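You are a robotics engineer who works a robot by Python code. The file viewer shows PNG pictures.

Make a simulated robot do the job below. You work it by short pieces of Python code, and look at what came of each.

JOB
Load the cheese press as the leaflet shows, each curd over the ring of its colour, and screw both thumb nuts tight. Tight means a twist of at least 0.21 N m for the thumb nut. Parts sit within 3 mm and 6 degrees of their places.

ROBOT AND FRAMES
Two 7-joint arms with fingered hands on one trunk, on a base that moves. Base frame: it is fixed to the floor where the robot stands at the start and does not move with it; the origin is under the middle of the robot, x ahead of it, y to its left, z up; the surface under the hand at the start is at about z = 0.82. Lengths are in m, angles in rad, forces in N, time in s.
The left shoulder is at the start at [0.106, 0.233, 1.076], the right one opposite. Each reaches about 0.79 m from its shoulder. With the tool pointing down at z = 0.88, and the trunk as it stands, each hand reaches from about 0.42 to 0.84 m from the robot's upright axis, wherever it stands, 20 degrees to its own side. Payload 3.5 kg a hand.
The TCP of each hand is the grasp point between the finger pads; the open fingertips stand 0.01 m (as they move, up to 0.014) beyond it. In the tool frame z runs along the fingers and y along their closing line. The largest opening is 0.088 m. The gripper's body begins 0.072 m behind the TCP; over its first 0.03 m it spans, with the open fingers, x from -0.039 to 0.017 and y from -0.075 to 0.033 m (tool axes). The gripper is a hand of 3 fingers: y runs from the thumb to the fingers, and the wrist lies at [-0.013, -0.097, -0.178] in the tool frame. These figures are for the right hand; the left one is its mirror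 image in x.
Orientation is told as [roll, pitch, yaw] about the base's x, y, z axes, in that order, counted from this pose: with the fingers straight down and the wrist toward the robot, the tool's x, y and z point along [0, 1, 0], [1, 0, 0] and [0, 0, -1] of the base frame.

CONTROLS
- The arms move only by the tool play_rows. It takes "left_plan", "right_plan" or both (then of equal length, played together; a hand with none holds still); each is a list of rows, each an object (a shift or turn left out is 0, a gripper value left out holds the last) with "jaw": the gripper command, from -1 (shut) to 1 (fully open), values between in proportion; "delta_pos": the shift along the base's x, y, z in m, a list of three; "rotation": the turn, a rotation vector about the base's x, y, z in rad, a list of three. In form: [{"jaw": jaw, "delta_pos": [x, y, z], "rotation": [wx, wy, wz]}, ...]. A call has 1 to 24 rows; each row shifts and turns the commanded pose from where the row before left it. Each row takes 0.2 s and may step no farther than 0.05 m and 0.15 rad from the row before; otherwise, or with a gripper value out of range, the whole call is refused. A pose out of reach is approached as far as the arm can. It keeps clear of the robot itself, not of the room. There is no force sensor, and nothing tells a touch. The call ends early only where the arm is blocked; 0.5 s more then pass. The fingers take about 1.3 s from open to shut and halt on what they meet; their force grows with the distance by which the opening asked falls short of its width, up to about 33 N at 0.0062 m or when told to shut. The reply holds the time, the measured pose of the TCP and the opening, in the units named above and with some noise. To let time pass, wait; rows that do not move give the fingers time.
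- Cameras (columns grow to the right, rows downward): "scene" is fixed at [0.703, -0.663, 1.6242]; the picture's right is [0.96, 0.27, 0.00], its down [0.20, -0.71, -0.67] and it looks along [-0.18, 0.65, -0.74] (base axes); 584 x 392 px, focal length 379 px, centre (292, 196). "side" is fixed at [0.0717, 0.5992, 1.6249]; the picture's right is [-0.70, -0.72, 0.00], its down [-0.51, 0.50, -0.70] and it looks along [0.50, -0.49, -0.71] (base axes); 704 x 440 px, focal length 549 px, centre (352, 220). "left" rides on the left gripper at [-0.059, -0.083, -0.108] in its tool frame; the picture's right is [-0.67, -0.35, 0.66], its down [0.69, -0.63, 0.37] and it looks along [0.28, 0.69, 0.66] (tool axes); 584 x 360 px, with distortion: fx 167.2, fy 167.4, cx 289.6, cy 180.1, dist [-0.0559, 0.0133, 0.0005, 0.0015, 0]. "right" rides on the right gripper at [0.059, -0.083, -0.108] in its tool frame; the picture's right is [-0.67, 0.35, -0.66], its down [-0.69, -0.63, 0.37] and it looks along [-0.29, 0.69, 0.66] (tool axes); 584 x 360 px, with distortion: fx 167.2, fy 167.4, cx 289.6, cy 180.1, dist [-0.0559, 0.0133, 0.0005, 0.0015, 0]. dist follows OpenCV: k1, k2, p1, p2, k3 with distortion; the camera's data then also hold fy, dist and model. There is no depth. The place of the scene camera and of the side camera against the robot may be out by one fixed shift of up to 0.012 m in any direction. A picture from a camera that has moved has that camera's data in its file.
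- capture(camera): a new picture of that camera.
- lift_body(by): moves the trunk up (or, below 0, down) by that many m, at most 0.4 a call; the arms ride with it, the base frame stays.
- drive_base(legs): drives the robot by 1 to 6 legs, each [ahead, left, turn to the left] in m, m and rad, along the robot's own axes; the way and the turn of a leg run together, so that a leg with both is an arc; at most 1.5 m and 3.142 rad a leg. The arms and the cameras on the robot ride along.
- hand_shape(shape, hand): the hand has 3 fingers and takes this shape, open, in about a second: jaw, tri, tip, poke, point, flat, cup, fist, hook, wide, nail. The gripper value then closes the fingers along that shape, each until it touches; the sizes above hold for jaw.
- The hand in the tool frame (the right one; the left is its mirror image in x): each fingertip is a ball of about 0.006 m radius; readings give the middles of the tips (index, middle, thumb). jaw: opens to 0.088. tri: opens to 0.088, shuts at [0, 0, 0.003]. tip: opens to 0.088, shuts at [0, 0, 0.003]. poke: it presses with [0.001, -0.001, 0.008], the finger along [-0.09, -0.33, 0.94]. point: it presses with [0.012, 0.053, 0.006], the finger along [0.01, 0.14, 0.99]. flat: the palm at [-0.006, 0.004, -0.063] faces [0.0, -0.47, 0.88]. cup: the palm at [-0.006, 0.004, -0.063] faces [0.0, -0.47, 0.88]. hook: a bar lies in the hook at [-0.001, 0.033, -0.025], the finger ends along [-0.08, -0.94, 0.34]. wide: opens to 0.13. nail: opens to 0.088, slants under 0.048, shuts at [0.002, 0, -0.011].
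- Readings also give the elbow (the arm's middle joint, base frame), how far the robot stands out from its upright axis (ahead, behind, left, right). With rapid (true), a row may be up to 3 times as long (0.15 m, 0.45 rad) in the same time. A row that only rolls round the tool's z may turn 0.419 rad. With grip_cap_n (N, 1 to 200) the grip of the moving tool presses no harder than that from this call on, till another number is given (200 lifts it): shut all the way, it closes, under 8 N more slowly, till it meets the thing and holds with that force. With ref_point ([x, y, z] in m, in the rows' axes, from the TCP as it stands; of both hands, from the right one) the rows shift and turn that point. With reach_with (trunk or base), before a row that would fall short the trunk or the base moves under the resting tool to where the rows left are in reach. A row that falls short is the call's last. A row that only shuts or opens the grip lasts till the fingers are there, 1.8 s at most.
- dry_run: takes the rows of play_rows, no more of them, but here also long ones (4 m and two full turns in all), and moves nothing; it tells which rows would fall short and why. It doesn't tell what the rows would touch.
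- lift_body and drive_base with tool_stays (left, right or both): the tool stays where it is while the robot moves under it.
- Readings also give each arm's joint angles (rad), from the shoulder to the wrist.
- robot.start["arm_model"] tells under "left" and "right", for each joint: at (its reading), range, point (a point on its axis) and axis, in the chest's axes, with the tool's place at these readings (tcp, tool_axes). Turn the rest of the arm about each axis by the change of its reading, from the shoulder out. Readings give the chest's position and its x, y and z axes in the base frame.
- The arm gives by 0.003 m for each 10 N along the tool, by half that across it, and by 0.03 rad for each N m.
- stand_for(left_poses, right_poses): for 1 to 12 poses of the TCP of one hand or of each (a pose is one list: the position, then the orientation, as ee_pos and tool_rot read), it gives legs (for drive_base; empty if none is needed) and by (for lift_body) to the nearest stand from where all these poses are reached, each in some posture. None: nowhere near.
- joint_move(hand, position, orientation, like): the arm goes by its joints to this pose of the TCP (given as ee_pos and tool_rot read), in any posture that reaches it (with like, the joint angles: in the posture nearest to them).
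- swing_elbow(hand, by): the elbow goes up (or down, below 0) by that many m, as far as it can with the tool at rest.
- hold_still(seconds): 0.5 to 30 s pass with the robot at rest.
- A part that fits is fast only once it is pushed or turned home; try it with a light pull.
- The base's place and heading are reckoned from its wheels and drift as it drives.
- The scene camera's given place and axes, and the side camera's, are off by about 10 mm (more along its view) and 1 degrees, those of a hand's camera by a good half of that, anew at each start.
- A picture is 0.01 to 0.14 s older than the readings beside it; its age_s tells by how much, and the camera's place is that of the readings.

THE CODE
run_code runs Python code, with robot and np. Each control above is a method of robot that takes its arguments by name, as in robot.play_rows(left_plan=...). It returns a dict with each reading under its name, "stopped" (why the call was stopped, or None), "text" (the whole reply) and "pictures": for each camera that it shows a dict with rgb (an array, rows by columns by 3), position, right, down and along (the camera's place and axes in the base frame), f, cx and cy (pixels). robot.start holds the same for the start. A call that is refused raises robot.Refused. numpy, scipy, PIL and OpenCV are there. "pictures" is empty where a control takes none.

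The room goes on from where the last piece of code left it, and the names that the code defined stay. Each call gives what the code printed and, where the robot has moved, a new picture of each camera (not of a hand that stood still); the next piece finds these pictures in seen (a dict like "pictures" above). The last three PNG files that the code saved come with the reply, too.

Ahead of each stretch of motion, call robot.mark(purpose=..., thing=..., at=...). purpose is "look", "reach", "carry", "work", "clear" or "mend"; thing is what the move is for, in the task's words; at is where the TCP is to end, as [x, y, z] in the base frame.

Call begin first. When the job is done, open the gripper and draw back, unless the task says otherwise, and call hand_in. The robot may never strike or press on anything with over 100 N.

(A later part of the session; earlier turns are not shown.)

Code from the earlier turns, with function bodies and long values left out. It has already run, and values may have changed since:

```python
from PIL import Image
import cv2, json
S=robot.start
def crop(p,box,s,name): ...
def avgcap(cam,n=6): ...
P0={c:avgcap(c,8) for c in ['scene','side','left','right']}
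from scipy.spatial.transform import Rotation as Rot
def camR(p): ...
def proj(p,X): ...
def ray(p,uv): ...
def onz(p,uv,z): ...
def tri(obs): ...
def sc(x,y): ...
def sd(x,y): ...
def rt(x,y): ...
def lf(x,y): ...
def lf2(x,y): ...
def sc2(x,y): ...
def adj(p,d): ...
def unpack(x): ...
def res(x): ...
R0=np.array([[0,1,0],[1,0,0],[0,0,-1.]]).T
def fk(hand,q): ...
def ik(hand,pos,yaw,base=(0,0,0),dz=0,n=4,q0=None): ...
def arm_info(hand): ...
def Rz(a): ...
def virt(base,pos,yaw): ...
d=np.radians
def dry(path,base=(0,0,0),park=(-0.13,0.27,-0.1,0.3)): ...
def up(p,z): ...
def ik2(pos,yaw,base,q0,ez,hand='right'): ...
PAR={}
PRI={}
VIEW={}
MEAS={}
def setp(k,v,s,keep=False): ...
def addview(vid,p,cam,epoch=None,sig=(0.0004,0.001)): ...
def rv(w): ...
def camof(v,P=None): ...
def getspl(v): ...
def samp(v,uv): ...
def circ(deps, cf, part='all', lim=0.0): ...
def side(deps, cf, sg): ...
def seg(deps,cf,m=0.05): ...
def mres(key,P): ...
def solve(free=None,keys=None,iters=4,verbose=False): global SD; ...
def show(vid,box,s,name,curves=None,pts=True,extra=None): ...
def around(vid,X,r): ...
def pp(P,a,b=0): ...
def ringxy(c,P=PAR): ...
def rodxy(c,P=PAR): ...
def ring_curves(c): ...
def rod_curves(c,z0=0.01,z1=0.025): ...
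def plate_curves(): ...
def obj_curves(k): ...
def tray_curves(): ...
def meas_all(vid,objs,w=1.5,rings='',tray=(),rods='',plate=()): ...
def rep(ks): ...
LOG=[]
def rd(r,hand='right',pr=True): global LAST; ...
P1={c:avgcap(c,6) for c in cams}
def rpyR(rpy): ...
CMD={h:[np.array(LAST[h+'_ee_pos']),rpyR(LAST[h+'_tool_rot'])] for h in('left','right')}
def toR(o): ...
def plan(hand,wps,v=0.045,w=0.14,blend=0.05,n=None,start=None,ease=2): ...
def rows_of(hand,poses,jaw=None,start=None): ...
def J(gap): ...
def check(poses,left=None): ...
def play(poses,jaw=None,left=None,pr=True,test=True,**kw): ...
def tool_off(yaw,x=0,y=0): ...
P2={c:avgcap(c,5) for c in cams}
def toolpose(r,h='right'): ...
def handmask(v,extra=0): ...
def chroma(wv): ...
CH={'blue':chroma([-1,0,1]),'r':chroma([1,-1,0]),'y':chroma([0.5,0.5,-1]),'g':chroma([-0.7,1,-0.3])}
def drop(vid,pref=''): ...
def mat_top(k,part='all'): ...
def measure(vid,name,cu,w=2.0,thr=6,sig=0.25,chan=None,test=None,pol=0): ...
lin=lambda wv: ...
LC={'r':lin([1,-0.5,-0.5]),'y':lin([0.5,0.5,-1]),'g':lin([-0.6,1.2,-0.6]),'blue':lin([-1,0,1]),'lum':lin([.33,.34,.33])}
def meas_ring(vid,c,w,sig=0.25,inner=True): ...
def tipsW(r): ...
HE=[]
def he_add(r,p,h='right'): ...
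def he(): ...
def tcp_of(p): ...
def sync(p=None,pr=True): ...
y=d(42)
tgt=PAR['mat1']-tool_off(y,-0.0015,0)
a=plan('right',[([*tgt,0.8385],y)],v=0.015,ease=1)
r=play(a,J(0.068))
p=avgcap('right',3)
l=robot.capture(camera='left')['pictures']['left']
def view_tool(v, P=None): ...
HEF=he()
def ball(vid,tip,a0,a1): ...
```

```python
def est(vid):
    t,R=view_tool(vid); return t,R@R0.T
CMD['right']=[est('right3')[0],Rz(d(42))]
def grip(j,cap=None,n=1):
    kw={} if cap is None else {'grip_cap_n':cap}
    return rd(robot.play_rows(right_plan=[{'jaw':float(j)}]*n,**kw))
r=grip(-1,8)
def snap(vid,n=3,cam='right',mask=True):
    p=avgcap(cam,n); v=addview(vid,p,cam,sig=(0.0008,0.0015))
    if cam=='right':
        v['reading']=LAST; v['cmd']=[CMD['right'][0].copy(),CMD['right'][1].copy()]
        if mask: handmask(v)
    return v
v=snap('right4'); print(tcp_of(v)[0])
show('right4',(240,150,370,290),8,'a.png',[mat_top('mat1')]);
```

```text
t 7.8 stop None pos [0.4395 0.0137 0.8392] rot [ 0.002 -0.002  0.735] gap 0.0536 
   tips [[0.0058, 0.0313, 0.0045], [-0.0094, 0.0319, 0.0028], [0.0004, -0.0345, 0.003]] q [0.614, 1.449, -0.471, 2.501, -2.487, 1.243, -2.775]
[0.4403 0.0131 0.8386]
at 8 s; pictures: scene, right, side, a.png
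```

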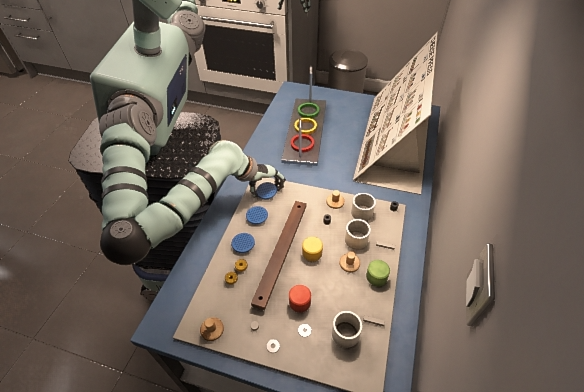

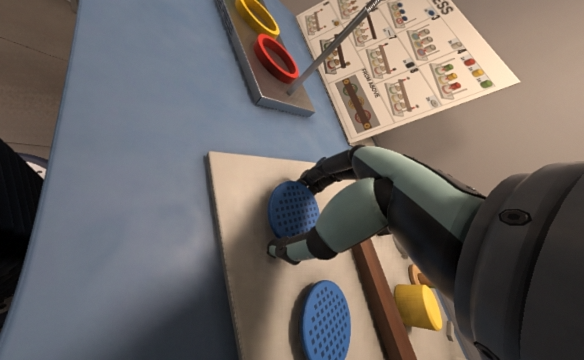

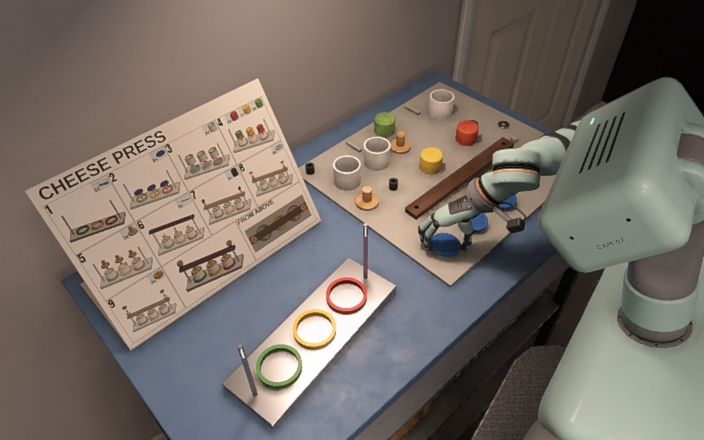

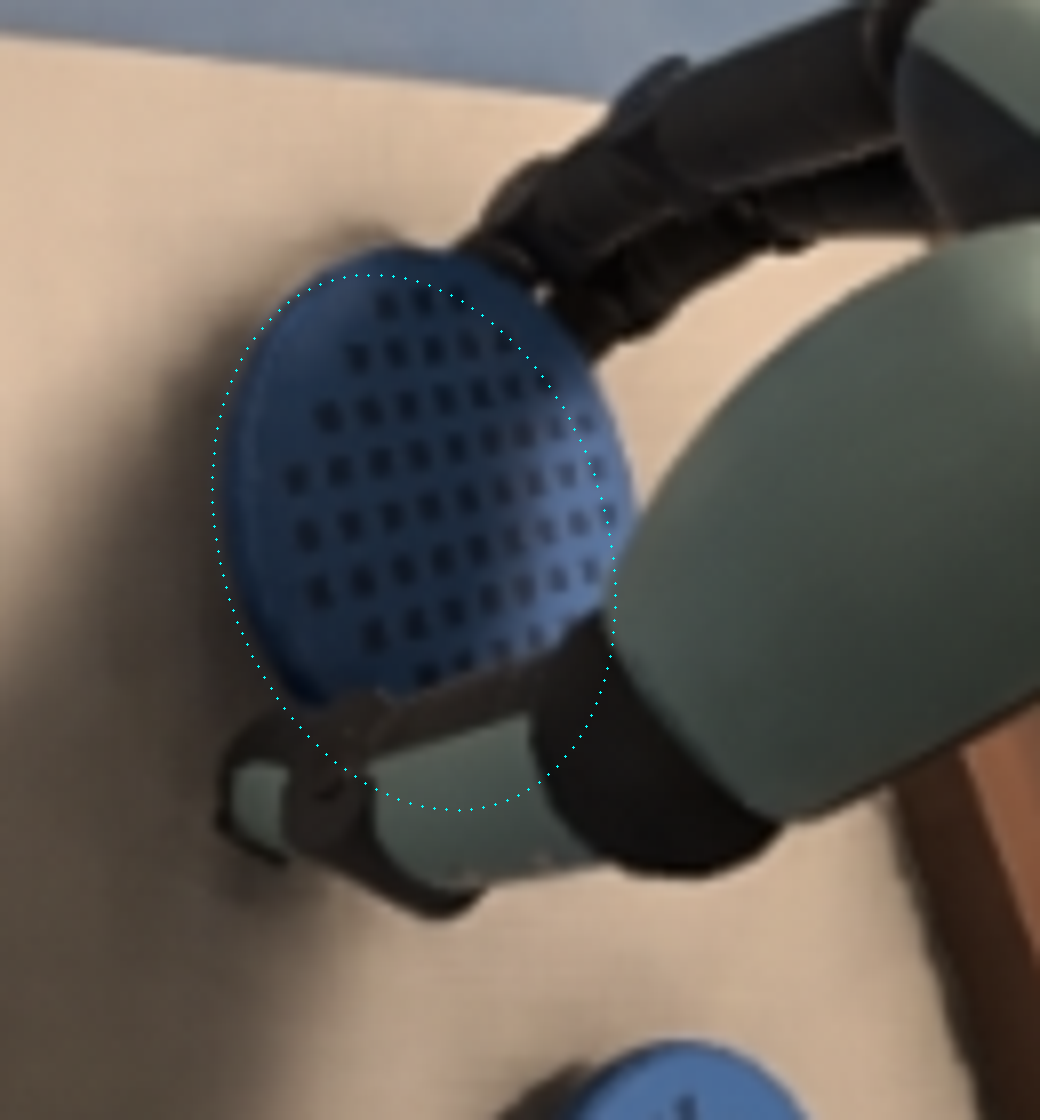

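```python
def held_frame(P,hk,vid):
    T,R=view_tool(vid,P); h=P[hk]
    return T+R@h[:3], R@rv([h[3],h[4],0])@R0     # origin, axes (z up)
def hcirc(hk,vid,cf,deps=(),part='all',lim=0.0):
    # cf(P)->(z,r) in the held frame
    def fn(P,t,cp):
        o,R=held_frame(P,hk,vid); z,r=cf(P); return o+np.stack([r*np.cos(t),r*np.sin(t),z+0*t],1)@R.T
    def ts(v):
        z,r=cf(PAR); q=camof(v); t=np.linspace(0,2*np.pi,361)
        uv=proj(q,fn(PAR,t,None)); s=np.r_[0,np.cumsum(np.linalg.norm(np.diff(uv,axis=0),axis=1))]
        n=int(np.clip(s[-1]/1.5,16,120)); t=np.interp(np.linspace(0,s[-1],n,endpoint=False),s,t)
        o,R=held_frame(PAR,hk,vid); c_=R.T@(q['position']-o); a=np.arctan2(c_[1],c_[0]); dist=np.hypot(c_[1],c_[0])
        c=np.cos(t-a); c0=r/dist
        if part=='near': t=t[c>c0+lim]
        if part=='far': t=t[c<c0-lim]
        return t
    return dict(deps=[hk,'v_'+vid]+list(deps),fn=fn,ts=ts)
def hside(hk,vid,cf,sg,deps=()):
    def fn(P,t,cp):
        o,R=held_frame(P,hk,vid); z0,z1,r=cf(P); c_=R.T@(cp-o); a=np.arctan2(c_[1],c_[0]); dist=np.hypot(c_[1],c_[0])
        b=a+sg*np.arccos(min(r/dist,1)); return o+np.stack([r*np.cos(b)+0*t,r*np.sin(b)+0*t,z0+(z1-z0)*t],1)@R.T
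    def ts(v):
        q=camof(v); uv=proj(q,fn(PAR,np.array([0,1.]),q['position'])); n=int(np.clip(np.linalg.norm(uv[1]-uv[0])/1.5,2,40))
        return (np.arange(n)+0.5)/n
    return dict(deps=[hk,'v_'+vid]+list(deps),fn=fn,ts=ts)
PAR['v_right4']=PAR['v_right3'].copy()
for w in (2.5,1.3):
    measure('right4','mat2top',mat_top('mat2'),w,chan=LC['blue'],pol=1,thr=5)
    meas_all('right4',['yel'],w,'',tray=['t_left'],rods='A',plate=['pl_front','pl_A'])
    for c in 'ry': meas_ring('right4',c,w)
    solve(['v_right4'])
snap('side4',4,'side'); snap('scene4',4,'scene')
setp('h_mat1',[-0.001,0.0,-0.002,0,0],[0.005,0.005,0.005,0.1,0.1])
VIEW['right4'].pop('mask')
isblue=lambda o,i:(CH['blue'](i)>28)
for w in (4,2,1.2):
    for vid in ('right4','side4','scene4'):
        measure(vid,'hf',hcirc('h_mat1','right4',lambda P:(0,P['matd'][0]),['matd'],'far'),w if vid=='right4' else min(w,2),chan=LC['blue'],pol=1,thr=8,test=isblue)
        measure(vid,'hn',hcirc('h_mat1','right4',lambda P:(-0.003,P['matd'][0]),['matd'],'near'),w if vid=='right4' else min(w,2),chan=LC['blue'],pol=1,thr=8,test=isblue)
    print(solve(['h_mat1']),PAR['h_mat1'],SD['h_mat1'])
print(held_frame(PAR,'h_mat1','right4'))
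show('right4',(240,150,370,290),8,'a.png'); show('side4',(410,200,490,270),13,'b.png'); show('scene4',(235,160,300,210),16,'c.png');
```

```text
0.21515496722640526 [-0.0028  0.0012 -0.0022 -0.0846  0.039 ] [0.0001 0.0002 0.0002 0.0066 0.0074]
0.18117465936876656 [-0.0028  0.0014 -0.0021 -0.0901  0.0424] [0.0001 0.0002 0.0002 0.0061 0.0071]
0.17866857786171553 [-0.0028  0.0014 -0.0021 -0.09    0.042 ] [0.0001 0.0002 0.0002 0.006  0.0071]
(array([0.442 , 0.0112, 0.8402]), array([[ 0.7404, -0.6711, -0.037 ],
       [ 0.666 ,  0.74  , -0.094 ],
       [ 0.0905,  0.0449,  0.9949]]))
at 8 s; pictures: a.png, b.png, c.png
```

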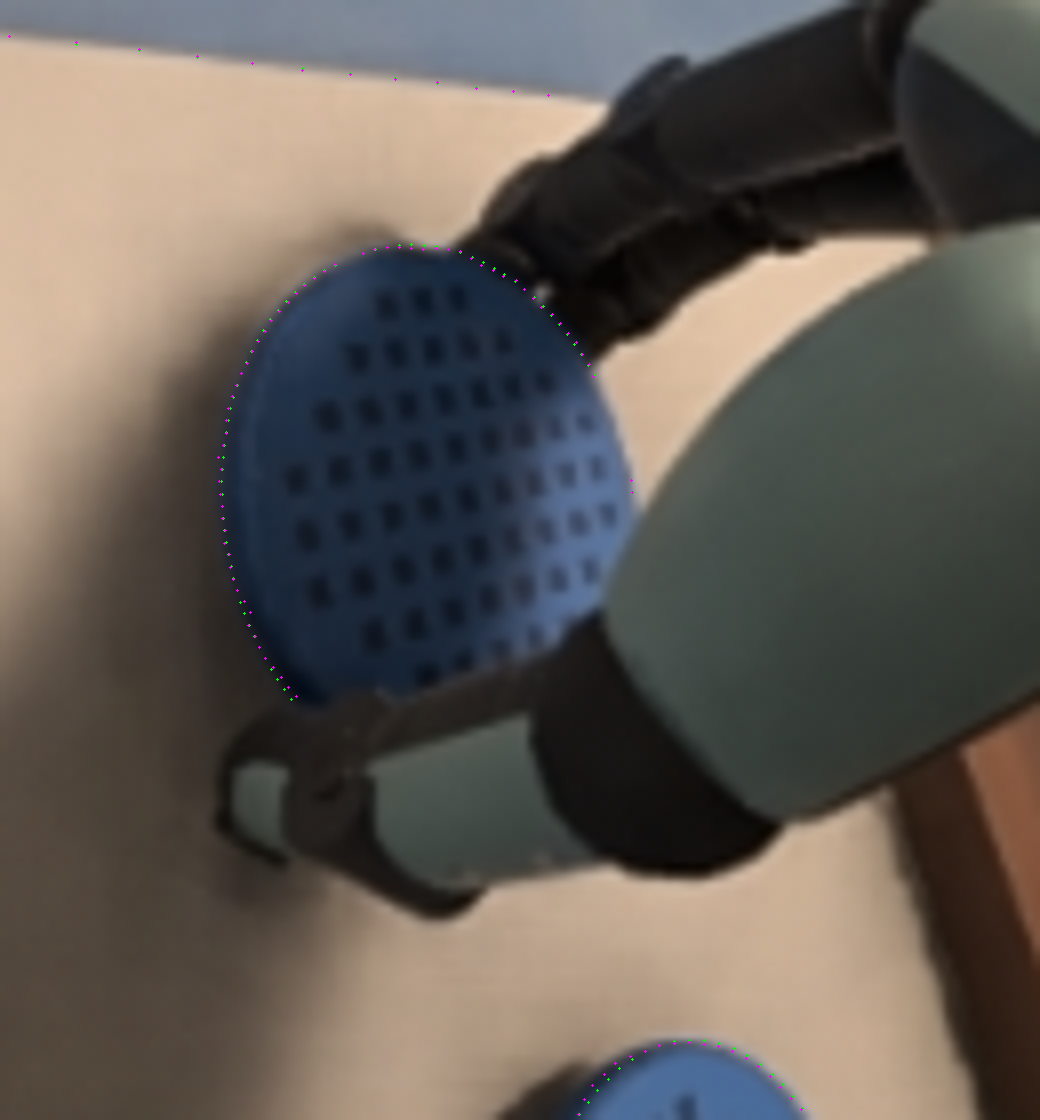

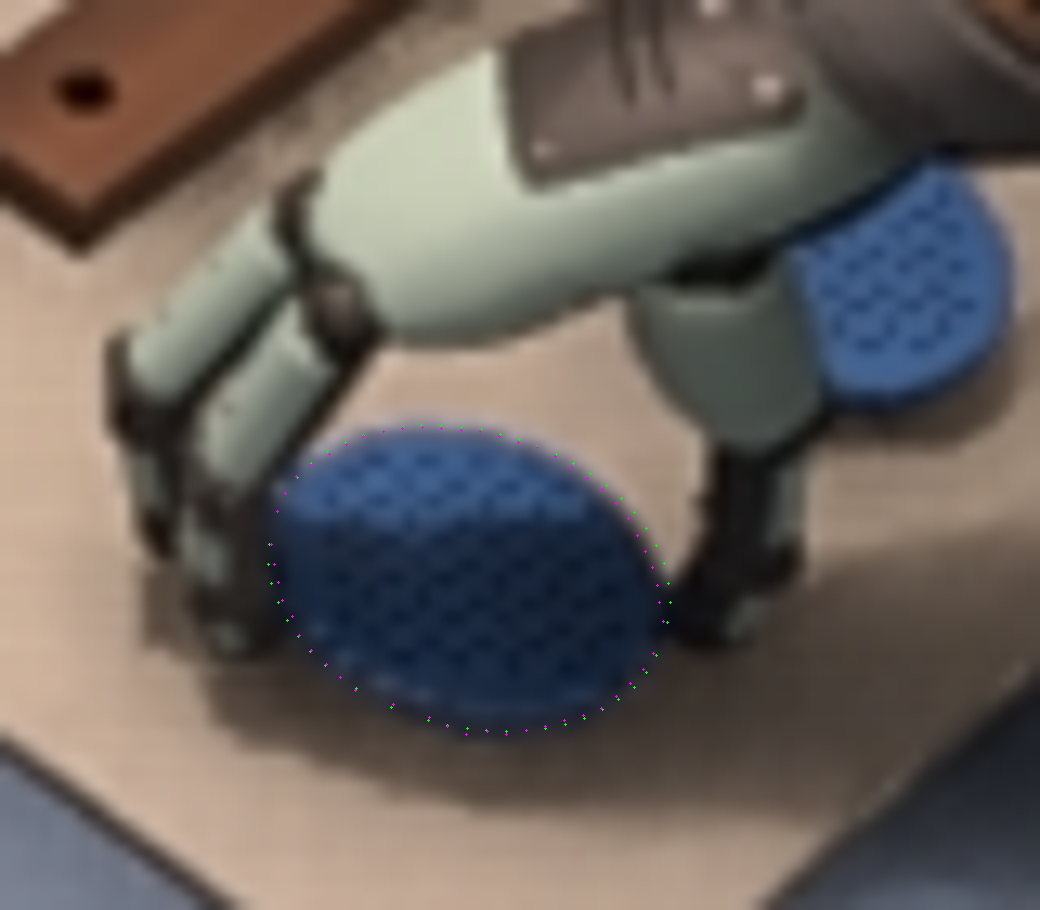

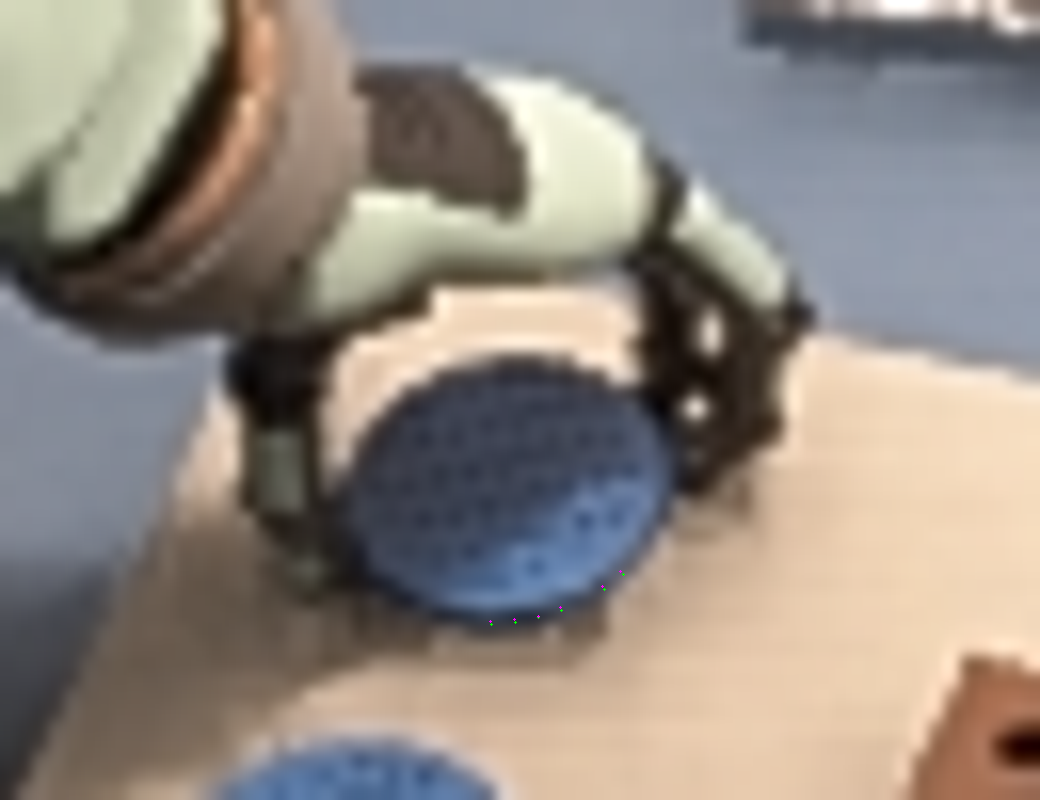

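```python
robot.mark(purpose='mend',thing='first drain mat',at=[0.4394,0.0117,0.8405])
r=rd(robot.play_rows(right_plan=[{'jaw':J(0.066)}]))
a=plan('right',[(CMD['right'][0]+[0,0,0.002],d(42))],v=0.01,ease=0)
r=play(a)
def loc(vid,mats=(),objs=(),rings='',rods='',tray=(),plate=(),ws=(2.5,1.3),free=()):
    for w in ws:
        for k in mats: measure(vid,k+'top',mat_top(k),w,chan=LC['blue'],pol=1,thr=5)
        meas_all(vid,objs,w,'',tray=tray,rods=rods,plate=plate)
        for c in rings: meas_ring(vid,c,w)
        e=solve(['v_'+vid]+list(free))
    print(vid,'fit',round(e,3),'tcp',view_tool(vid)[0],'minus cmd',((view_tool(vid)[0]-VIEW[vid]['cmd'][0])*1000).round(2),'rot',Rot.from_matrix(est(vid)[1]@VIEW[vid]['cmd'][1].T).as_rotvec())
snap('right5'); setp('mat1b',PAR['mat1'],0.005)
loc('right5',['mat1b','mat2'],['yel'],'ry','A',['t_left'],['pl_front','pl_A'],free=['mat1b'])
print(PAR['mat1b'],PAR['mat1'])
T,R=view_tool('right5'); print('mat top in tool',R.T@(np.r_[PAR['mat1b'],PAR['matd'][1]]-T))
show('right5',(240,150,370,290),8,'a.png');
```

```text
t 8.4 stop None pos [0.4395 0.0137 0.8393] rot [ 0.002 -0.002  0.735] gap 0.066 
   tips [[0.0055, 0.039, 0.0037], [-0.0089, 0.0377, 0.0031], [0.0004, -0.0392, 0.003]] q [0.614, 1.449, -0.471, 2.501, -2.487, 1.243, -2.775]
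t 8.9 stop None pos [0.438  0.0129 0.8405] rot [ 0.004 -0.002  0.735] gap 0.0648 
   tips [[0.005, 0.0397, 0.0028], [-0.0089, 0.0393, 0.0035], [0.0003, -0.0405, 0.0031]] q [0.614, 1.454, -0.466, 2.501, -2.477, 1.241, -2.775]
   err mm [-1.3974  1.2378 -0.0062] rot [0.0043 0.0012 0.002 ]
right5 fit 0.155 tcp [0.4392 0.0119 0.8397] minus cmd [-0.22  0.22 -0.8 ] rot [0.0026 0.0014 0.0013]
[0.4409 0.0099] [0.4414 0.0105]
mat top in tool [-0.0026 -0.      0.002 ]
at 9 s; pictures: scene, right, side, a.png
```

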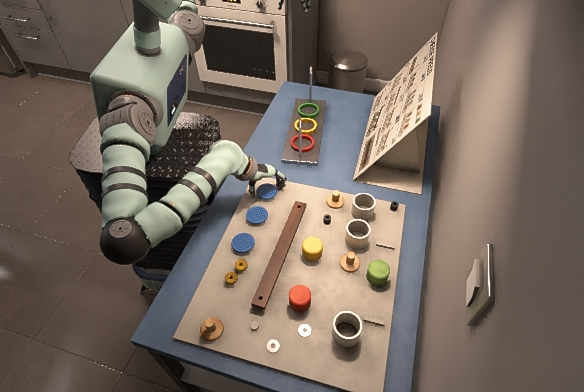

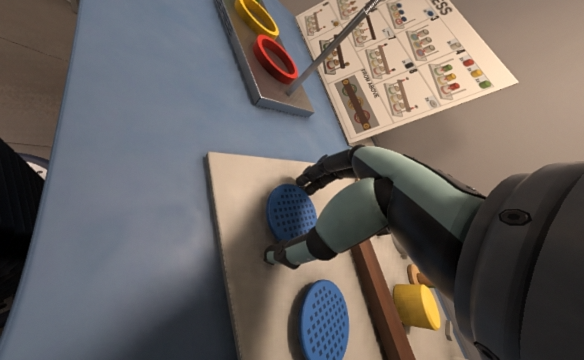

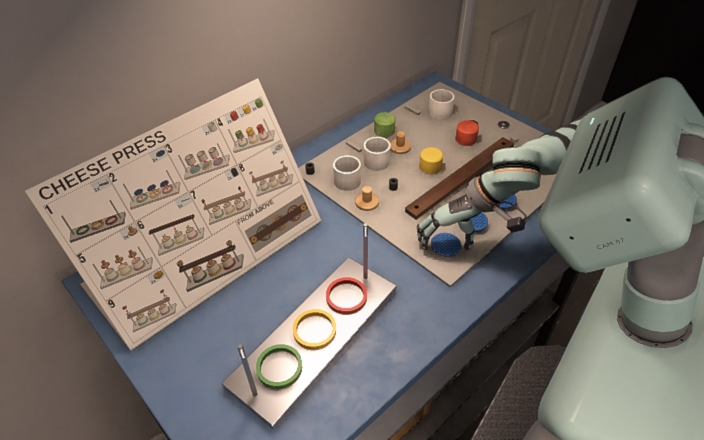

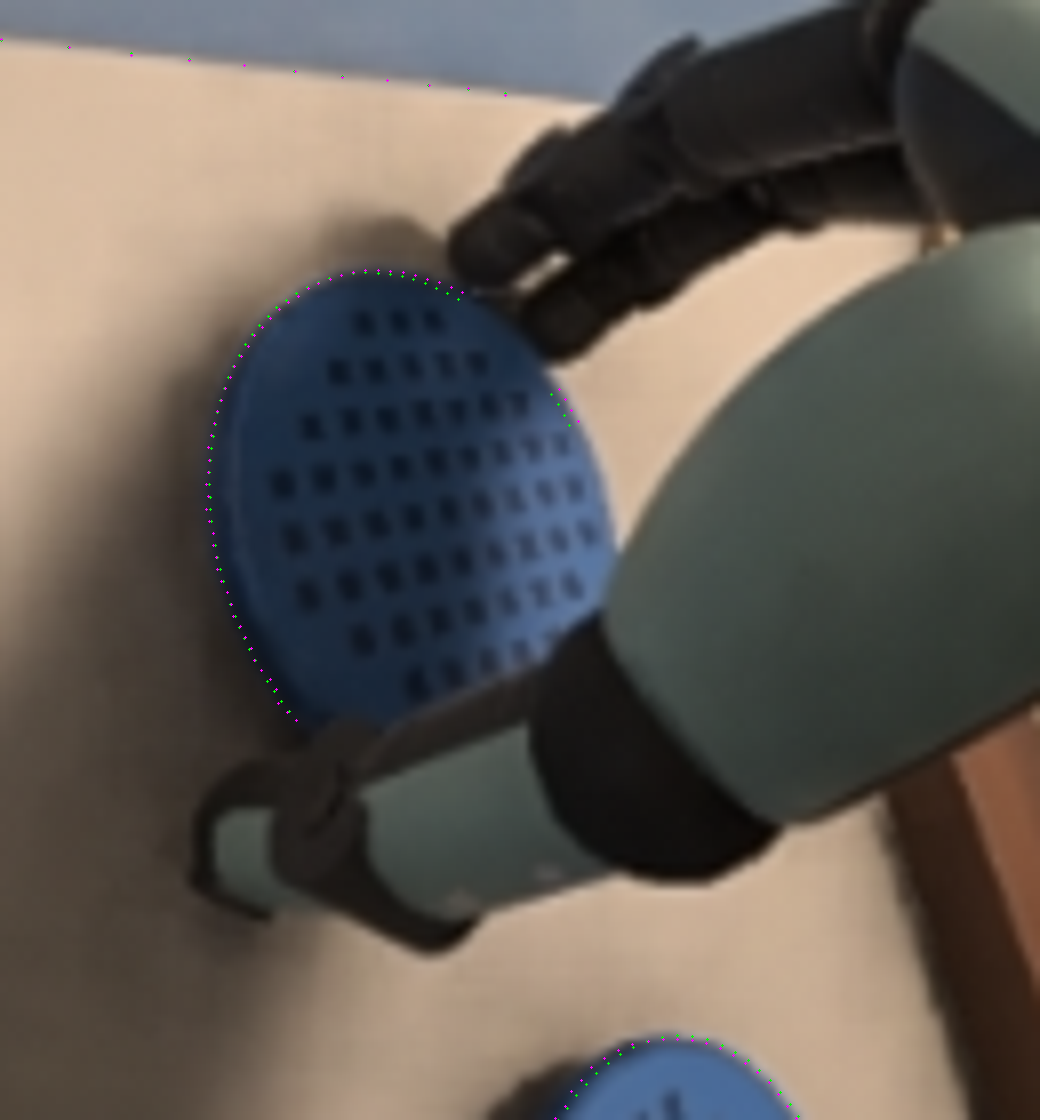

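```python
drop('right5','mat')
r=grip(-1,4)
snap('right6'); snap('side6',4,'side')
def meas_mat(vid,k,w):
    measure(vid,k+'far',circ([k,'matd'],lambda P:(*P[k],P['matd'][1],P['matd'][0]),'far'),w,chan=LC['blue'],pol=1,thr=5)
    measure(vid,k+'near',circ([k,'matd','matt'],lambda P:(*P[k],P['matd'][1]-P['matt'][0],P['matd'][0]),'near'),w,chan=LC['blue'],pol=1,thr=5,sig=0.4)
setp('matt',[0.003],0.002)
def loc(vid,mats=(),objs=(),rings='',rods='',tray=(),plate=(),ws=(2.5,1.3),free=()):
    for w in ws:
        for k in mats: meas_mat(vid,k,w)
        meas_all(vid,objs,w,'',tray=tray,rods=rods,plate=plate)
        for c in rings: meas_ring(vid,c,w)
        e=solve(['v_'+vid]+list(free))
    print(vid,'fit',round(e,3),'tcp',view_tool(vid)[0],'minus cmd',((view_tool(vid)[0]-VIEW[vid]['cmd'][0])*1000).round(2),'rot',Rot.from_matrix(est(vid)[1]@VIEW[vid]['cmd'][1].T).as_rotvec())
loc('right6',['mat2'],['yel'],'ry','A',['t_left'],['pl_front','pl_A'])
def fit_hmat(hk,rvid,vids,ws=(4,2,1.2),free=()):
    m=VIEW[rvid].pop('mask',None)
    for w in ws:
        for vid in vids:
            ww=w if vid==rvid else min(w,2)
            measure(vid,'hf',hcirc(hk,rvid,lambda P:(0,P['matd'][0]),['matd'],'far'),ww,chan=LC['blue'],pol=1,thr=8,test=isblue)
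            measure(vid,'hn',hcirc(hk,rvid,lambda P:(-0.003,P['matd'][0]),['matd'],'near'),ww,chan=LC['blue'],pol=1,thr=8,test=isblue)
        e=solve([hk]+list(free))
    if m is not None: VIEW[rvid]['mask']=m
    print(hk,round(e,3),PAR[hk],SD[hk])
setp('h_mat1b',[-0.002,0.0,0.002,0,0],[0.005,0.005,0.005,0.1,0.1])
fit_hmat('h_mat1b','right6',['right6','side6'])
show('right6',(240,150,370,290),8,'a.png'); show('side6',(410,200,490,270),13,'b.png');
```

```text
t 10.0 stop None pos [0.4381 0.0128 0.8405] rot [ 0.002 -0.002  0.735] gap 0.0521 
   tips [[0.0051, 0.0312, 0.0035], [-0.0089, 0.0326, 0.0033], [0.0001, -0.0338, 0.0015]] q [0.614, 1.454, -0.466, 2.501, -2.478, 1.241, -2.775]
right6 fit 0.155 tcp [0.4393 0.0118 0.8397] minus cmd [-0.1   0.12 -0.82] rot [0.0027 0.0008 0.0009]
h_mat1b 0.17 [-0.0038  0.0002  0.0013 -0.0123  0.0052] [0.0001 0.0002 0.0002 0.0063 0.0074]
at 10 s; pictures: scene, right, side, a.png, b.png
```

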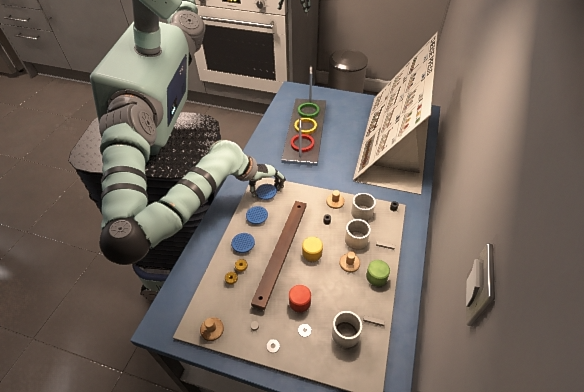

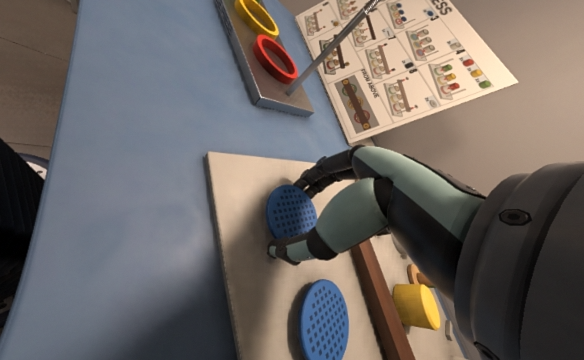

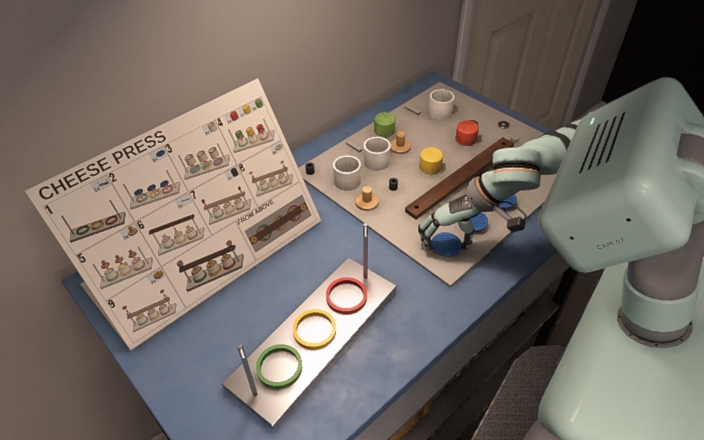

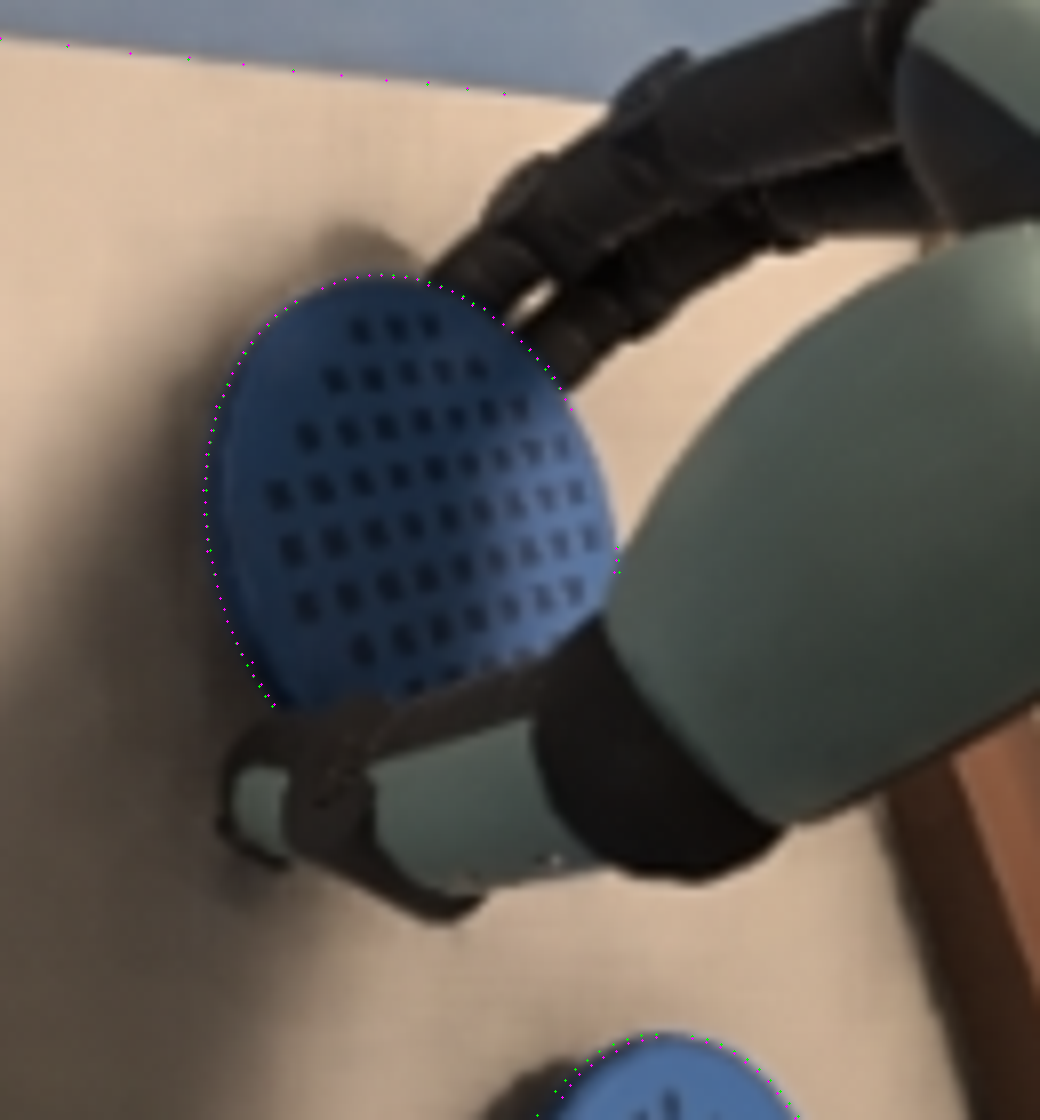

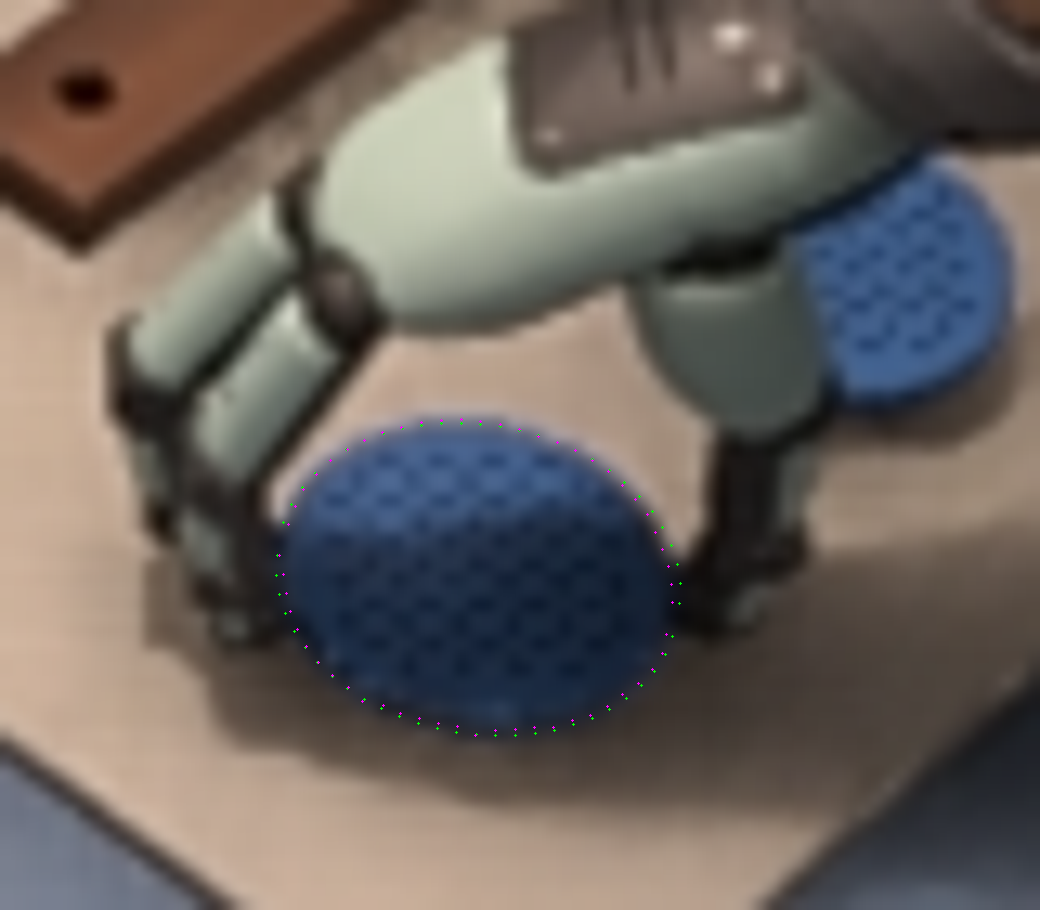

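```python
def tcp_for(hk,xyz,yaw,zoff=0):
    # TCP that puts the held frame's origin at xyz
    return np.array(xyz,float)-toR(yaw)@R0@PAR[hk][:3]
CMD['right'][0]=CMD['right'][0]+[0,0,-0.0005]
y=d(20); g=ringxy('g'); T=tcp_for('h_mat1b',[*g,0.867],y); p=CMD['right'][0]
robot.mark(purpose='carry',thing='first drain mat',at=[float(T[0]),float(T[1]),0.858])
a=plan('right',[([p[0],p[1],0.91],d(42)),([0.47,0.09,1.015],d(32)),([T[0],T[1],1.015],y),(T,y)],blend=[0.04,0.05,0.06],ease=3)
print(len(a)); r=play(a)
snap('right7'); snap('side7',4,'side'); snap('left7',4,'left')
```

```text
17
t 14.6 stop None pos [0.4661 0.3991 0.871 ] rot [ 0.004 -0.003  0.346] gap 0.0512 
   tips [[0.0046, 0.0299, 0.0034], [-0.0089, 0.0326, 0.0033], [-0.0003, -0.0328, 0.0019]] q [1.981, 0.23, -1.518, 1.475, -2.55, 1.567, -1.967]
   err mm [-0.2719 -1.0486  2.7015] rot [ 0.0048 -0.0015 -0.0031]
at 15 s; pictures: scene, right, side
```

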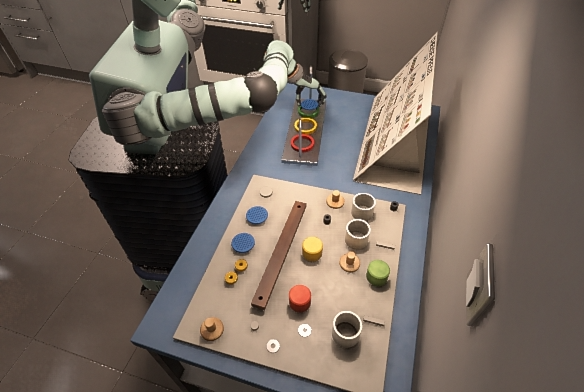

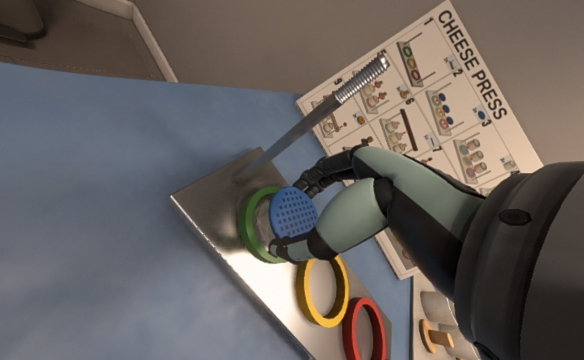

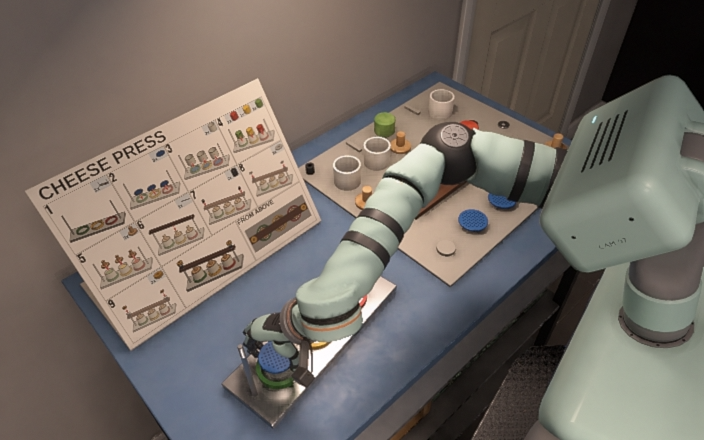

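```python
def mask_held(vid,hk,r,z0,z1,grow=3):
    v=VIEW[vid]; o,R=held_frame(PAR,hk,vid if v['cam']=='right' else v['rv']); t=np.linspace(0,6.283,40)
    pts=np.concatenate([o+np.stack([r*np.cos(t),r*np.sin(t),z+0*t],1)@R.T for z in(z0,z1)])
    uv=proj(camof(v),pts); m=np.zeros(v['img'].shape[:2],np.uint8)
    cv2.fillConvexPoly(m,cv2.convexHull(np.round(uv-0.5).astype(np.int32)),1); m=cv2.dilate(m,np.ones((2*grow+1,2*grow+1),np.uint8))
    v['mask']=(m>0)|v.get('mask',False)
setp('h7',PAR['h_mat1b'],[0.003,0.003,0.003,0.05,0.05])
mask_held('right7','h7',0.029,-0.004,0)
def rod_meas(vid,c,w,z0=0.03,z1=0.027,sig=0.25,pol=None):
    for n,cu in rod_curves(c,z0,z1).items(): measure(vid,n,cu,w,sig=sig)
for w in (4,2,1.3):
    for c in 'gyr': meas_ring('right7',c,w)
    if w<3:
        rod_meas('right7','B',w); meas_all('right7',[],w,plate=['pl_front'])
    solve(['v_right7'])
print(solve([k for k in PAR if not k.startswith('h')],[k for k in MEAS if k[1] not in('hf','hn')]))
loc('right7',ws=(1.3,),rings='gyr')
fit_hmat('h7','right7',['right7','side7'],ws=(2.5,1.3))
rep(['cam_right','zt','press','pd','ring','rod','matd','matt'])
o,R=held_frame(PAR,'h7','right7'); print('mat',o,R[:,2],'ring',ringxy('g'),'off mm',(o[:2]-ringxy('g'))*1000)
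show('right7',(225,160,365,340),7,'a.png'); show('side7',(230,315,320,405),11,'b.png'); show('right7',(250,40,400,180),8,'c.png');
```

```text
0.14251613663475
right7 fit 0.122 tcp [0.4666 0.4002 0.8705] minus cmd [0.25 0.07 2.21] rot [ 0.0066 -0.0005  0.0002]
h7 0.131 [-0.0076  0.0023  0.003   0.0056 -0.029 ] [0.0002 0.0004 0.0005 0.0085 0.0096]
cam_right [-0.0057 -0.0009  0.0012 -0.0018 -0.0037  0.0064] +- None
zt [0.8267] +- None
press [0.4782 0.3115 1.7022] +- None
pd [0.0854 0.1404 0.8333 0.9721] +- None
ring [0.0358 0.0298 0.8473] +- None
rod [0.0038] +- None
matd [ 0.029   0.8383 -0.0014] +- None
matt [0.0023] +- None
mat [0.4714 0.3939 0.8674] [-0.0052  0.0226  0.9997] ring (np.float64(0.46700493078771343), np.float64(0.396127228459627)) off mm [ 4.367  -2.2302]
at 15 s; pictures: a.png, b.png, c.png
```

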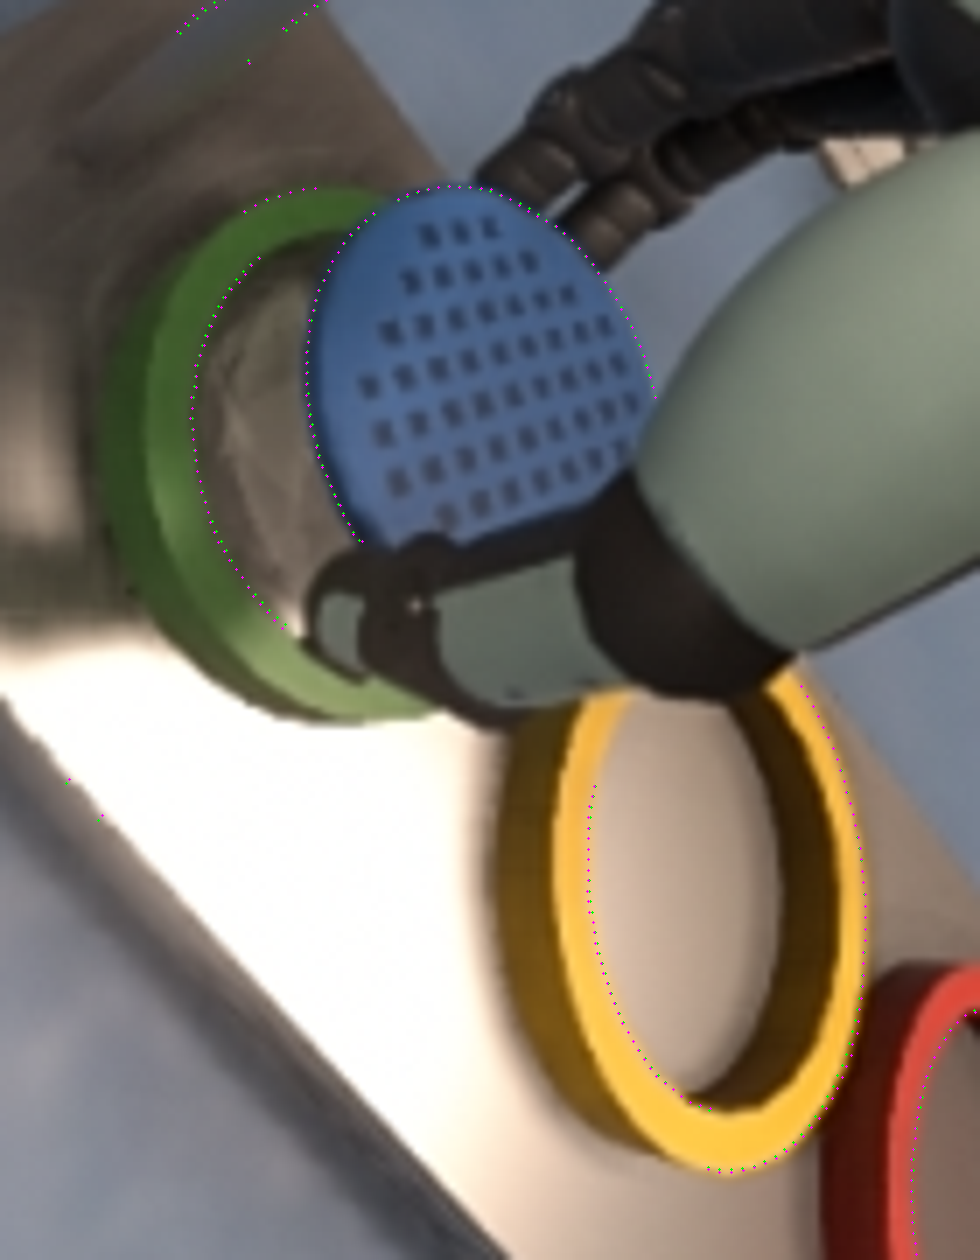

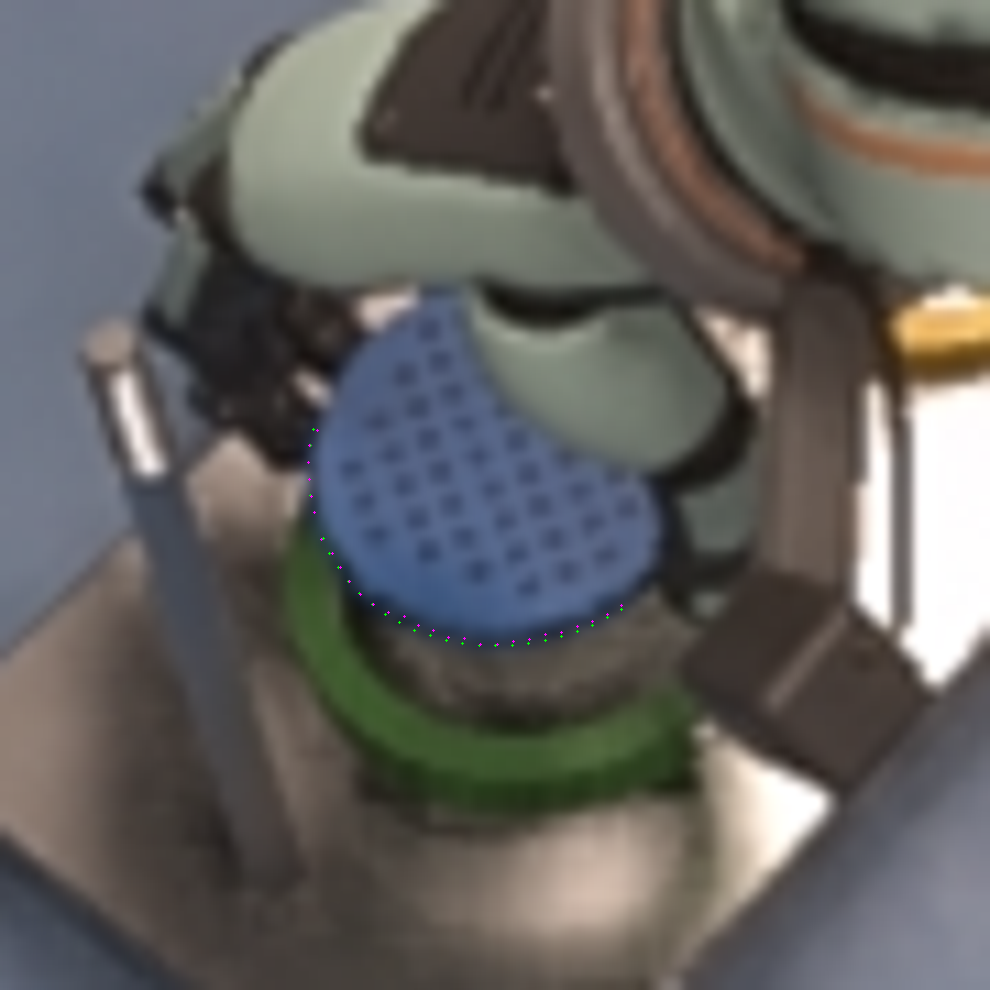

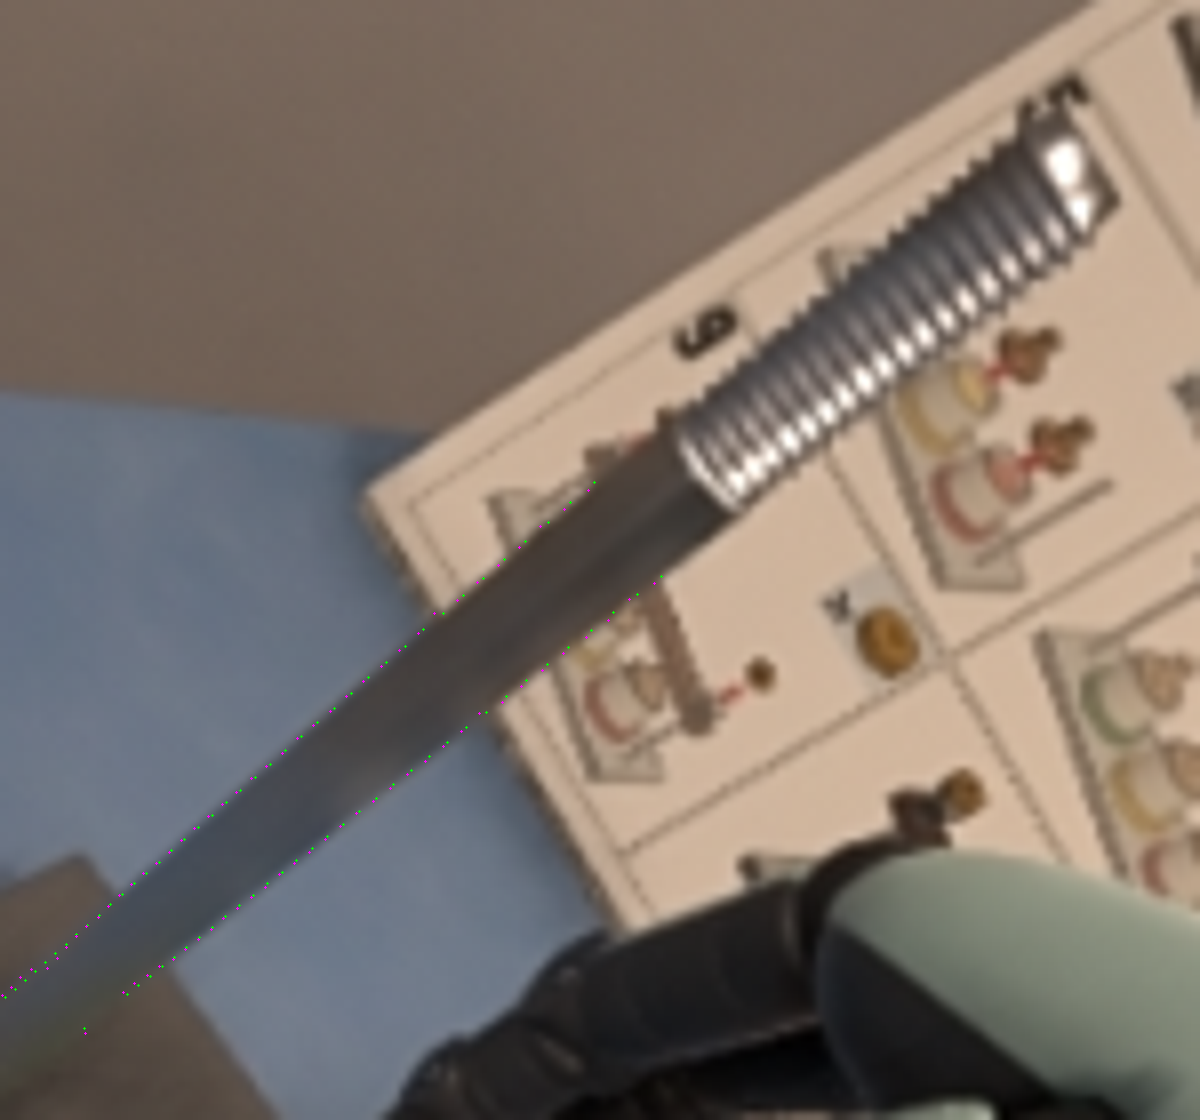

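```python
def rectify(vid,o,R,half=0.033,res=0.0001):
    g=np.arange(-half,half,res)+res/2; U,V=np.meshgrid(g,g[::-1])
    Xw=o+U.reshape(-1,1)*R[:,0]+V.reshape(-1,1)*R[:,1]
    return np.clip(samp(VIEW[vid],proj(camof(vid),Xw)).reshape(len(g),len(g),3),0,255).astype(np.uint8)
ims=[rectify('right2',np.r_[PAR['mat2'],PAR['matd'][1]],np.eye(3)),rectify('right2',np.r_[PAR['mat1'],PAR['matd'][1]],np.eye(3)),rectify('right7',*held_frame(PAR,'h7','right7'))]
Image.fromarray(np.concatenate(ims,1)).save('a.png')
```

```text
at 15 s; pictures: a.png
```

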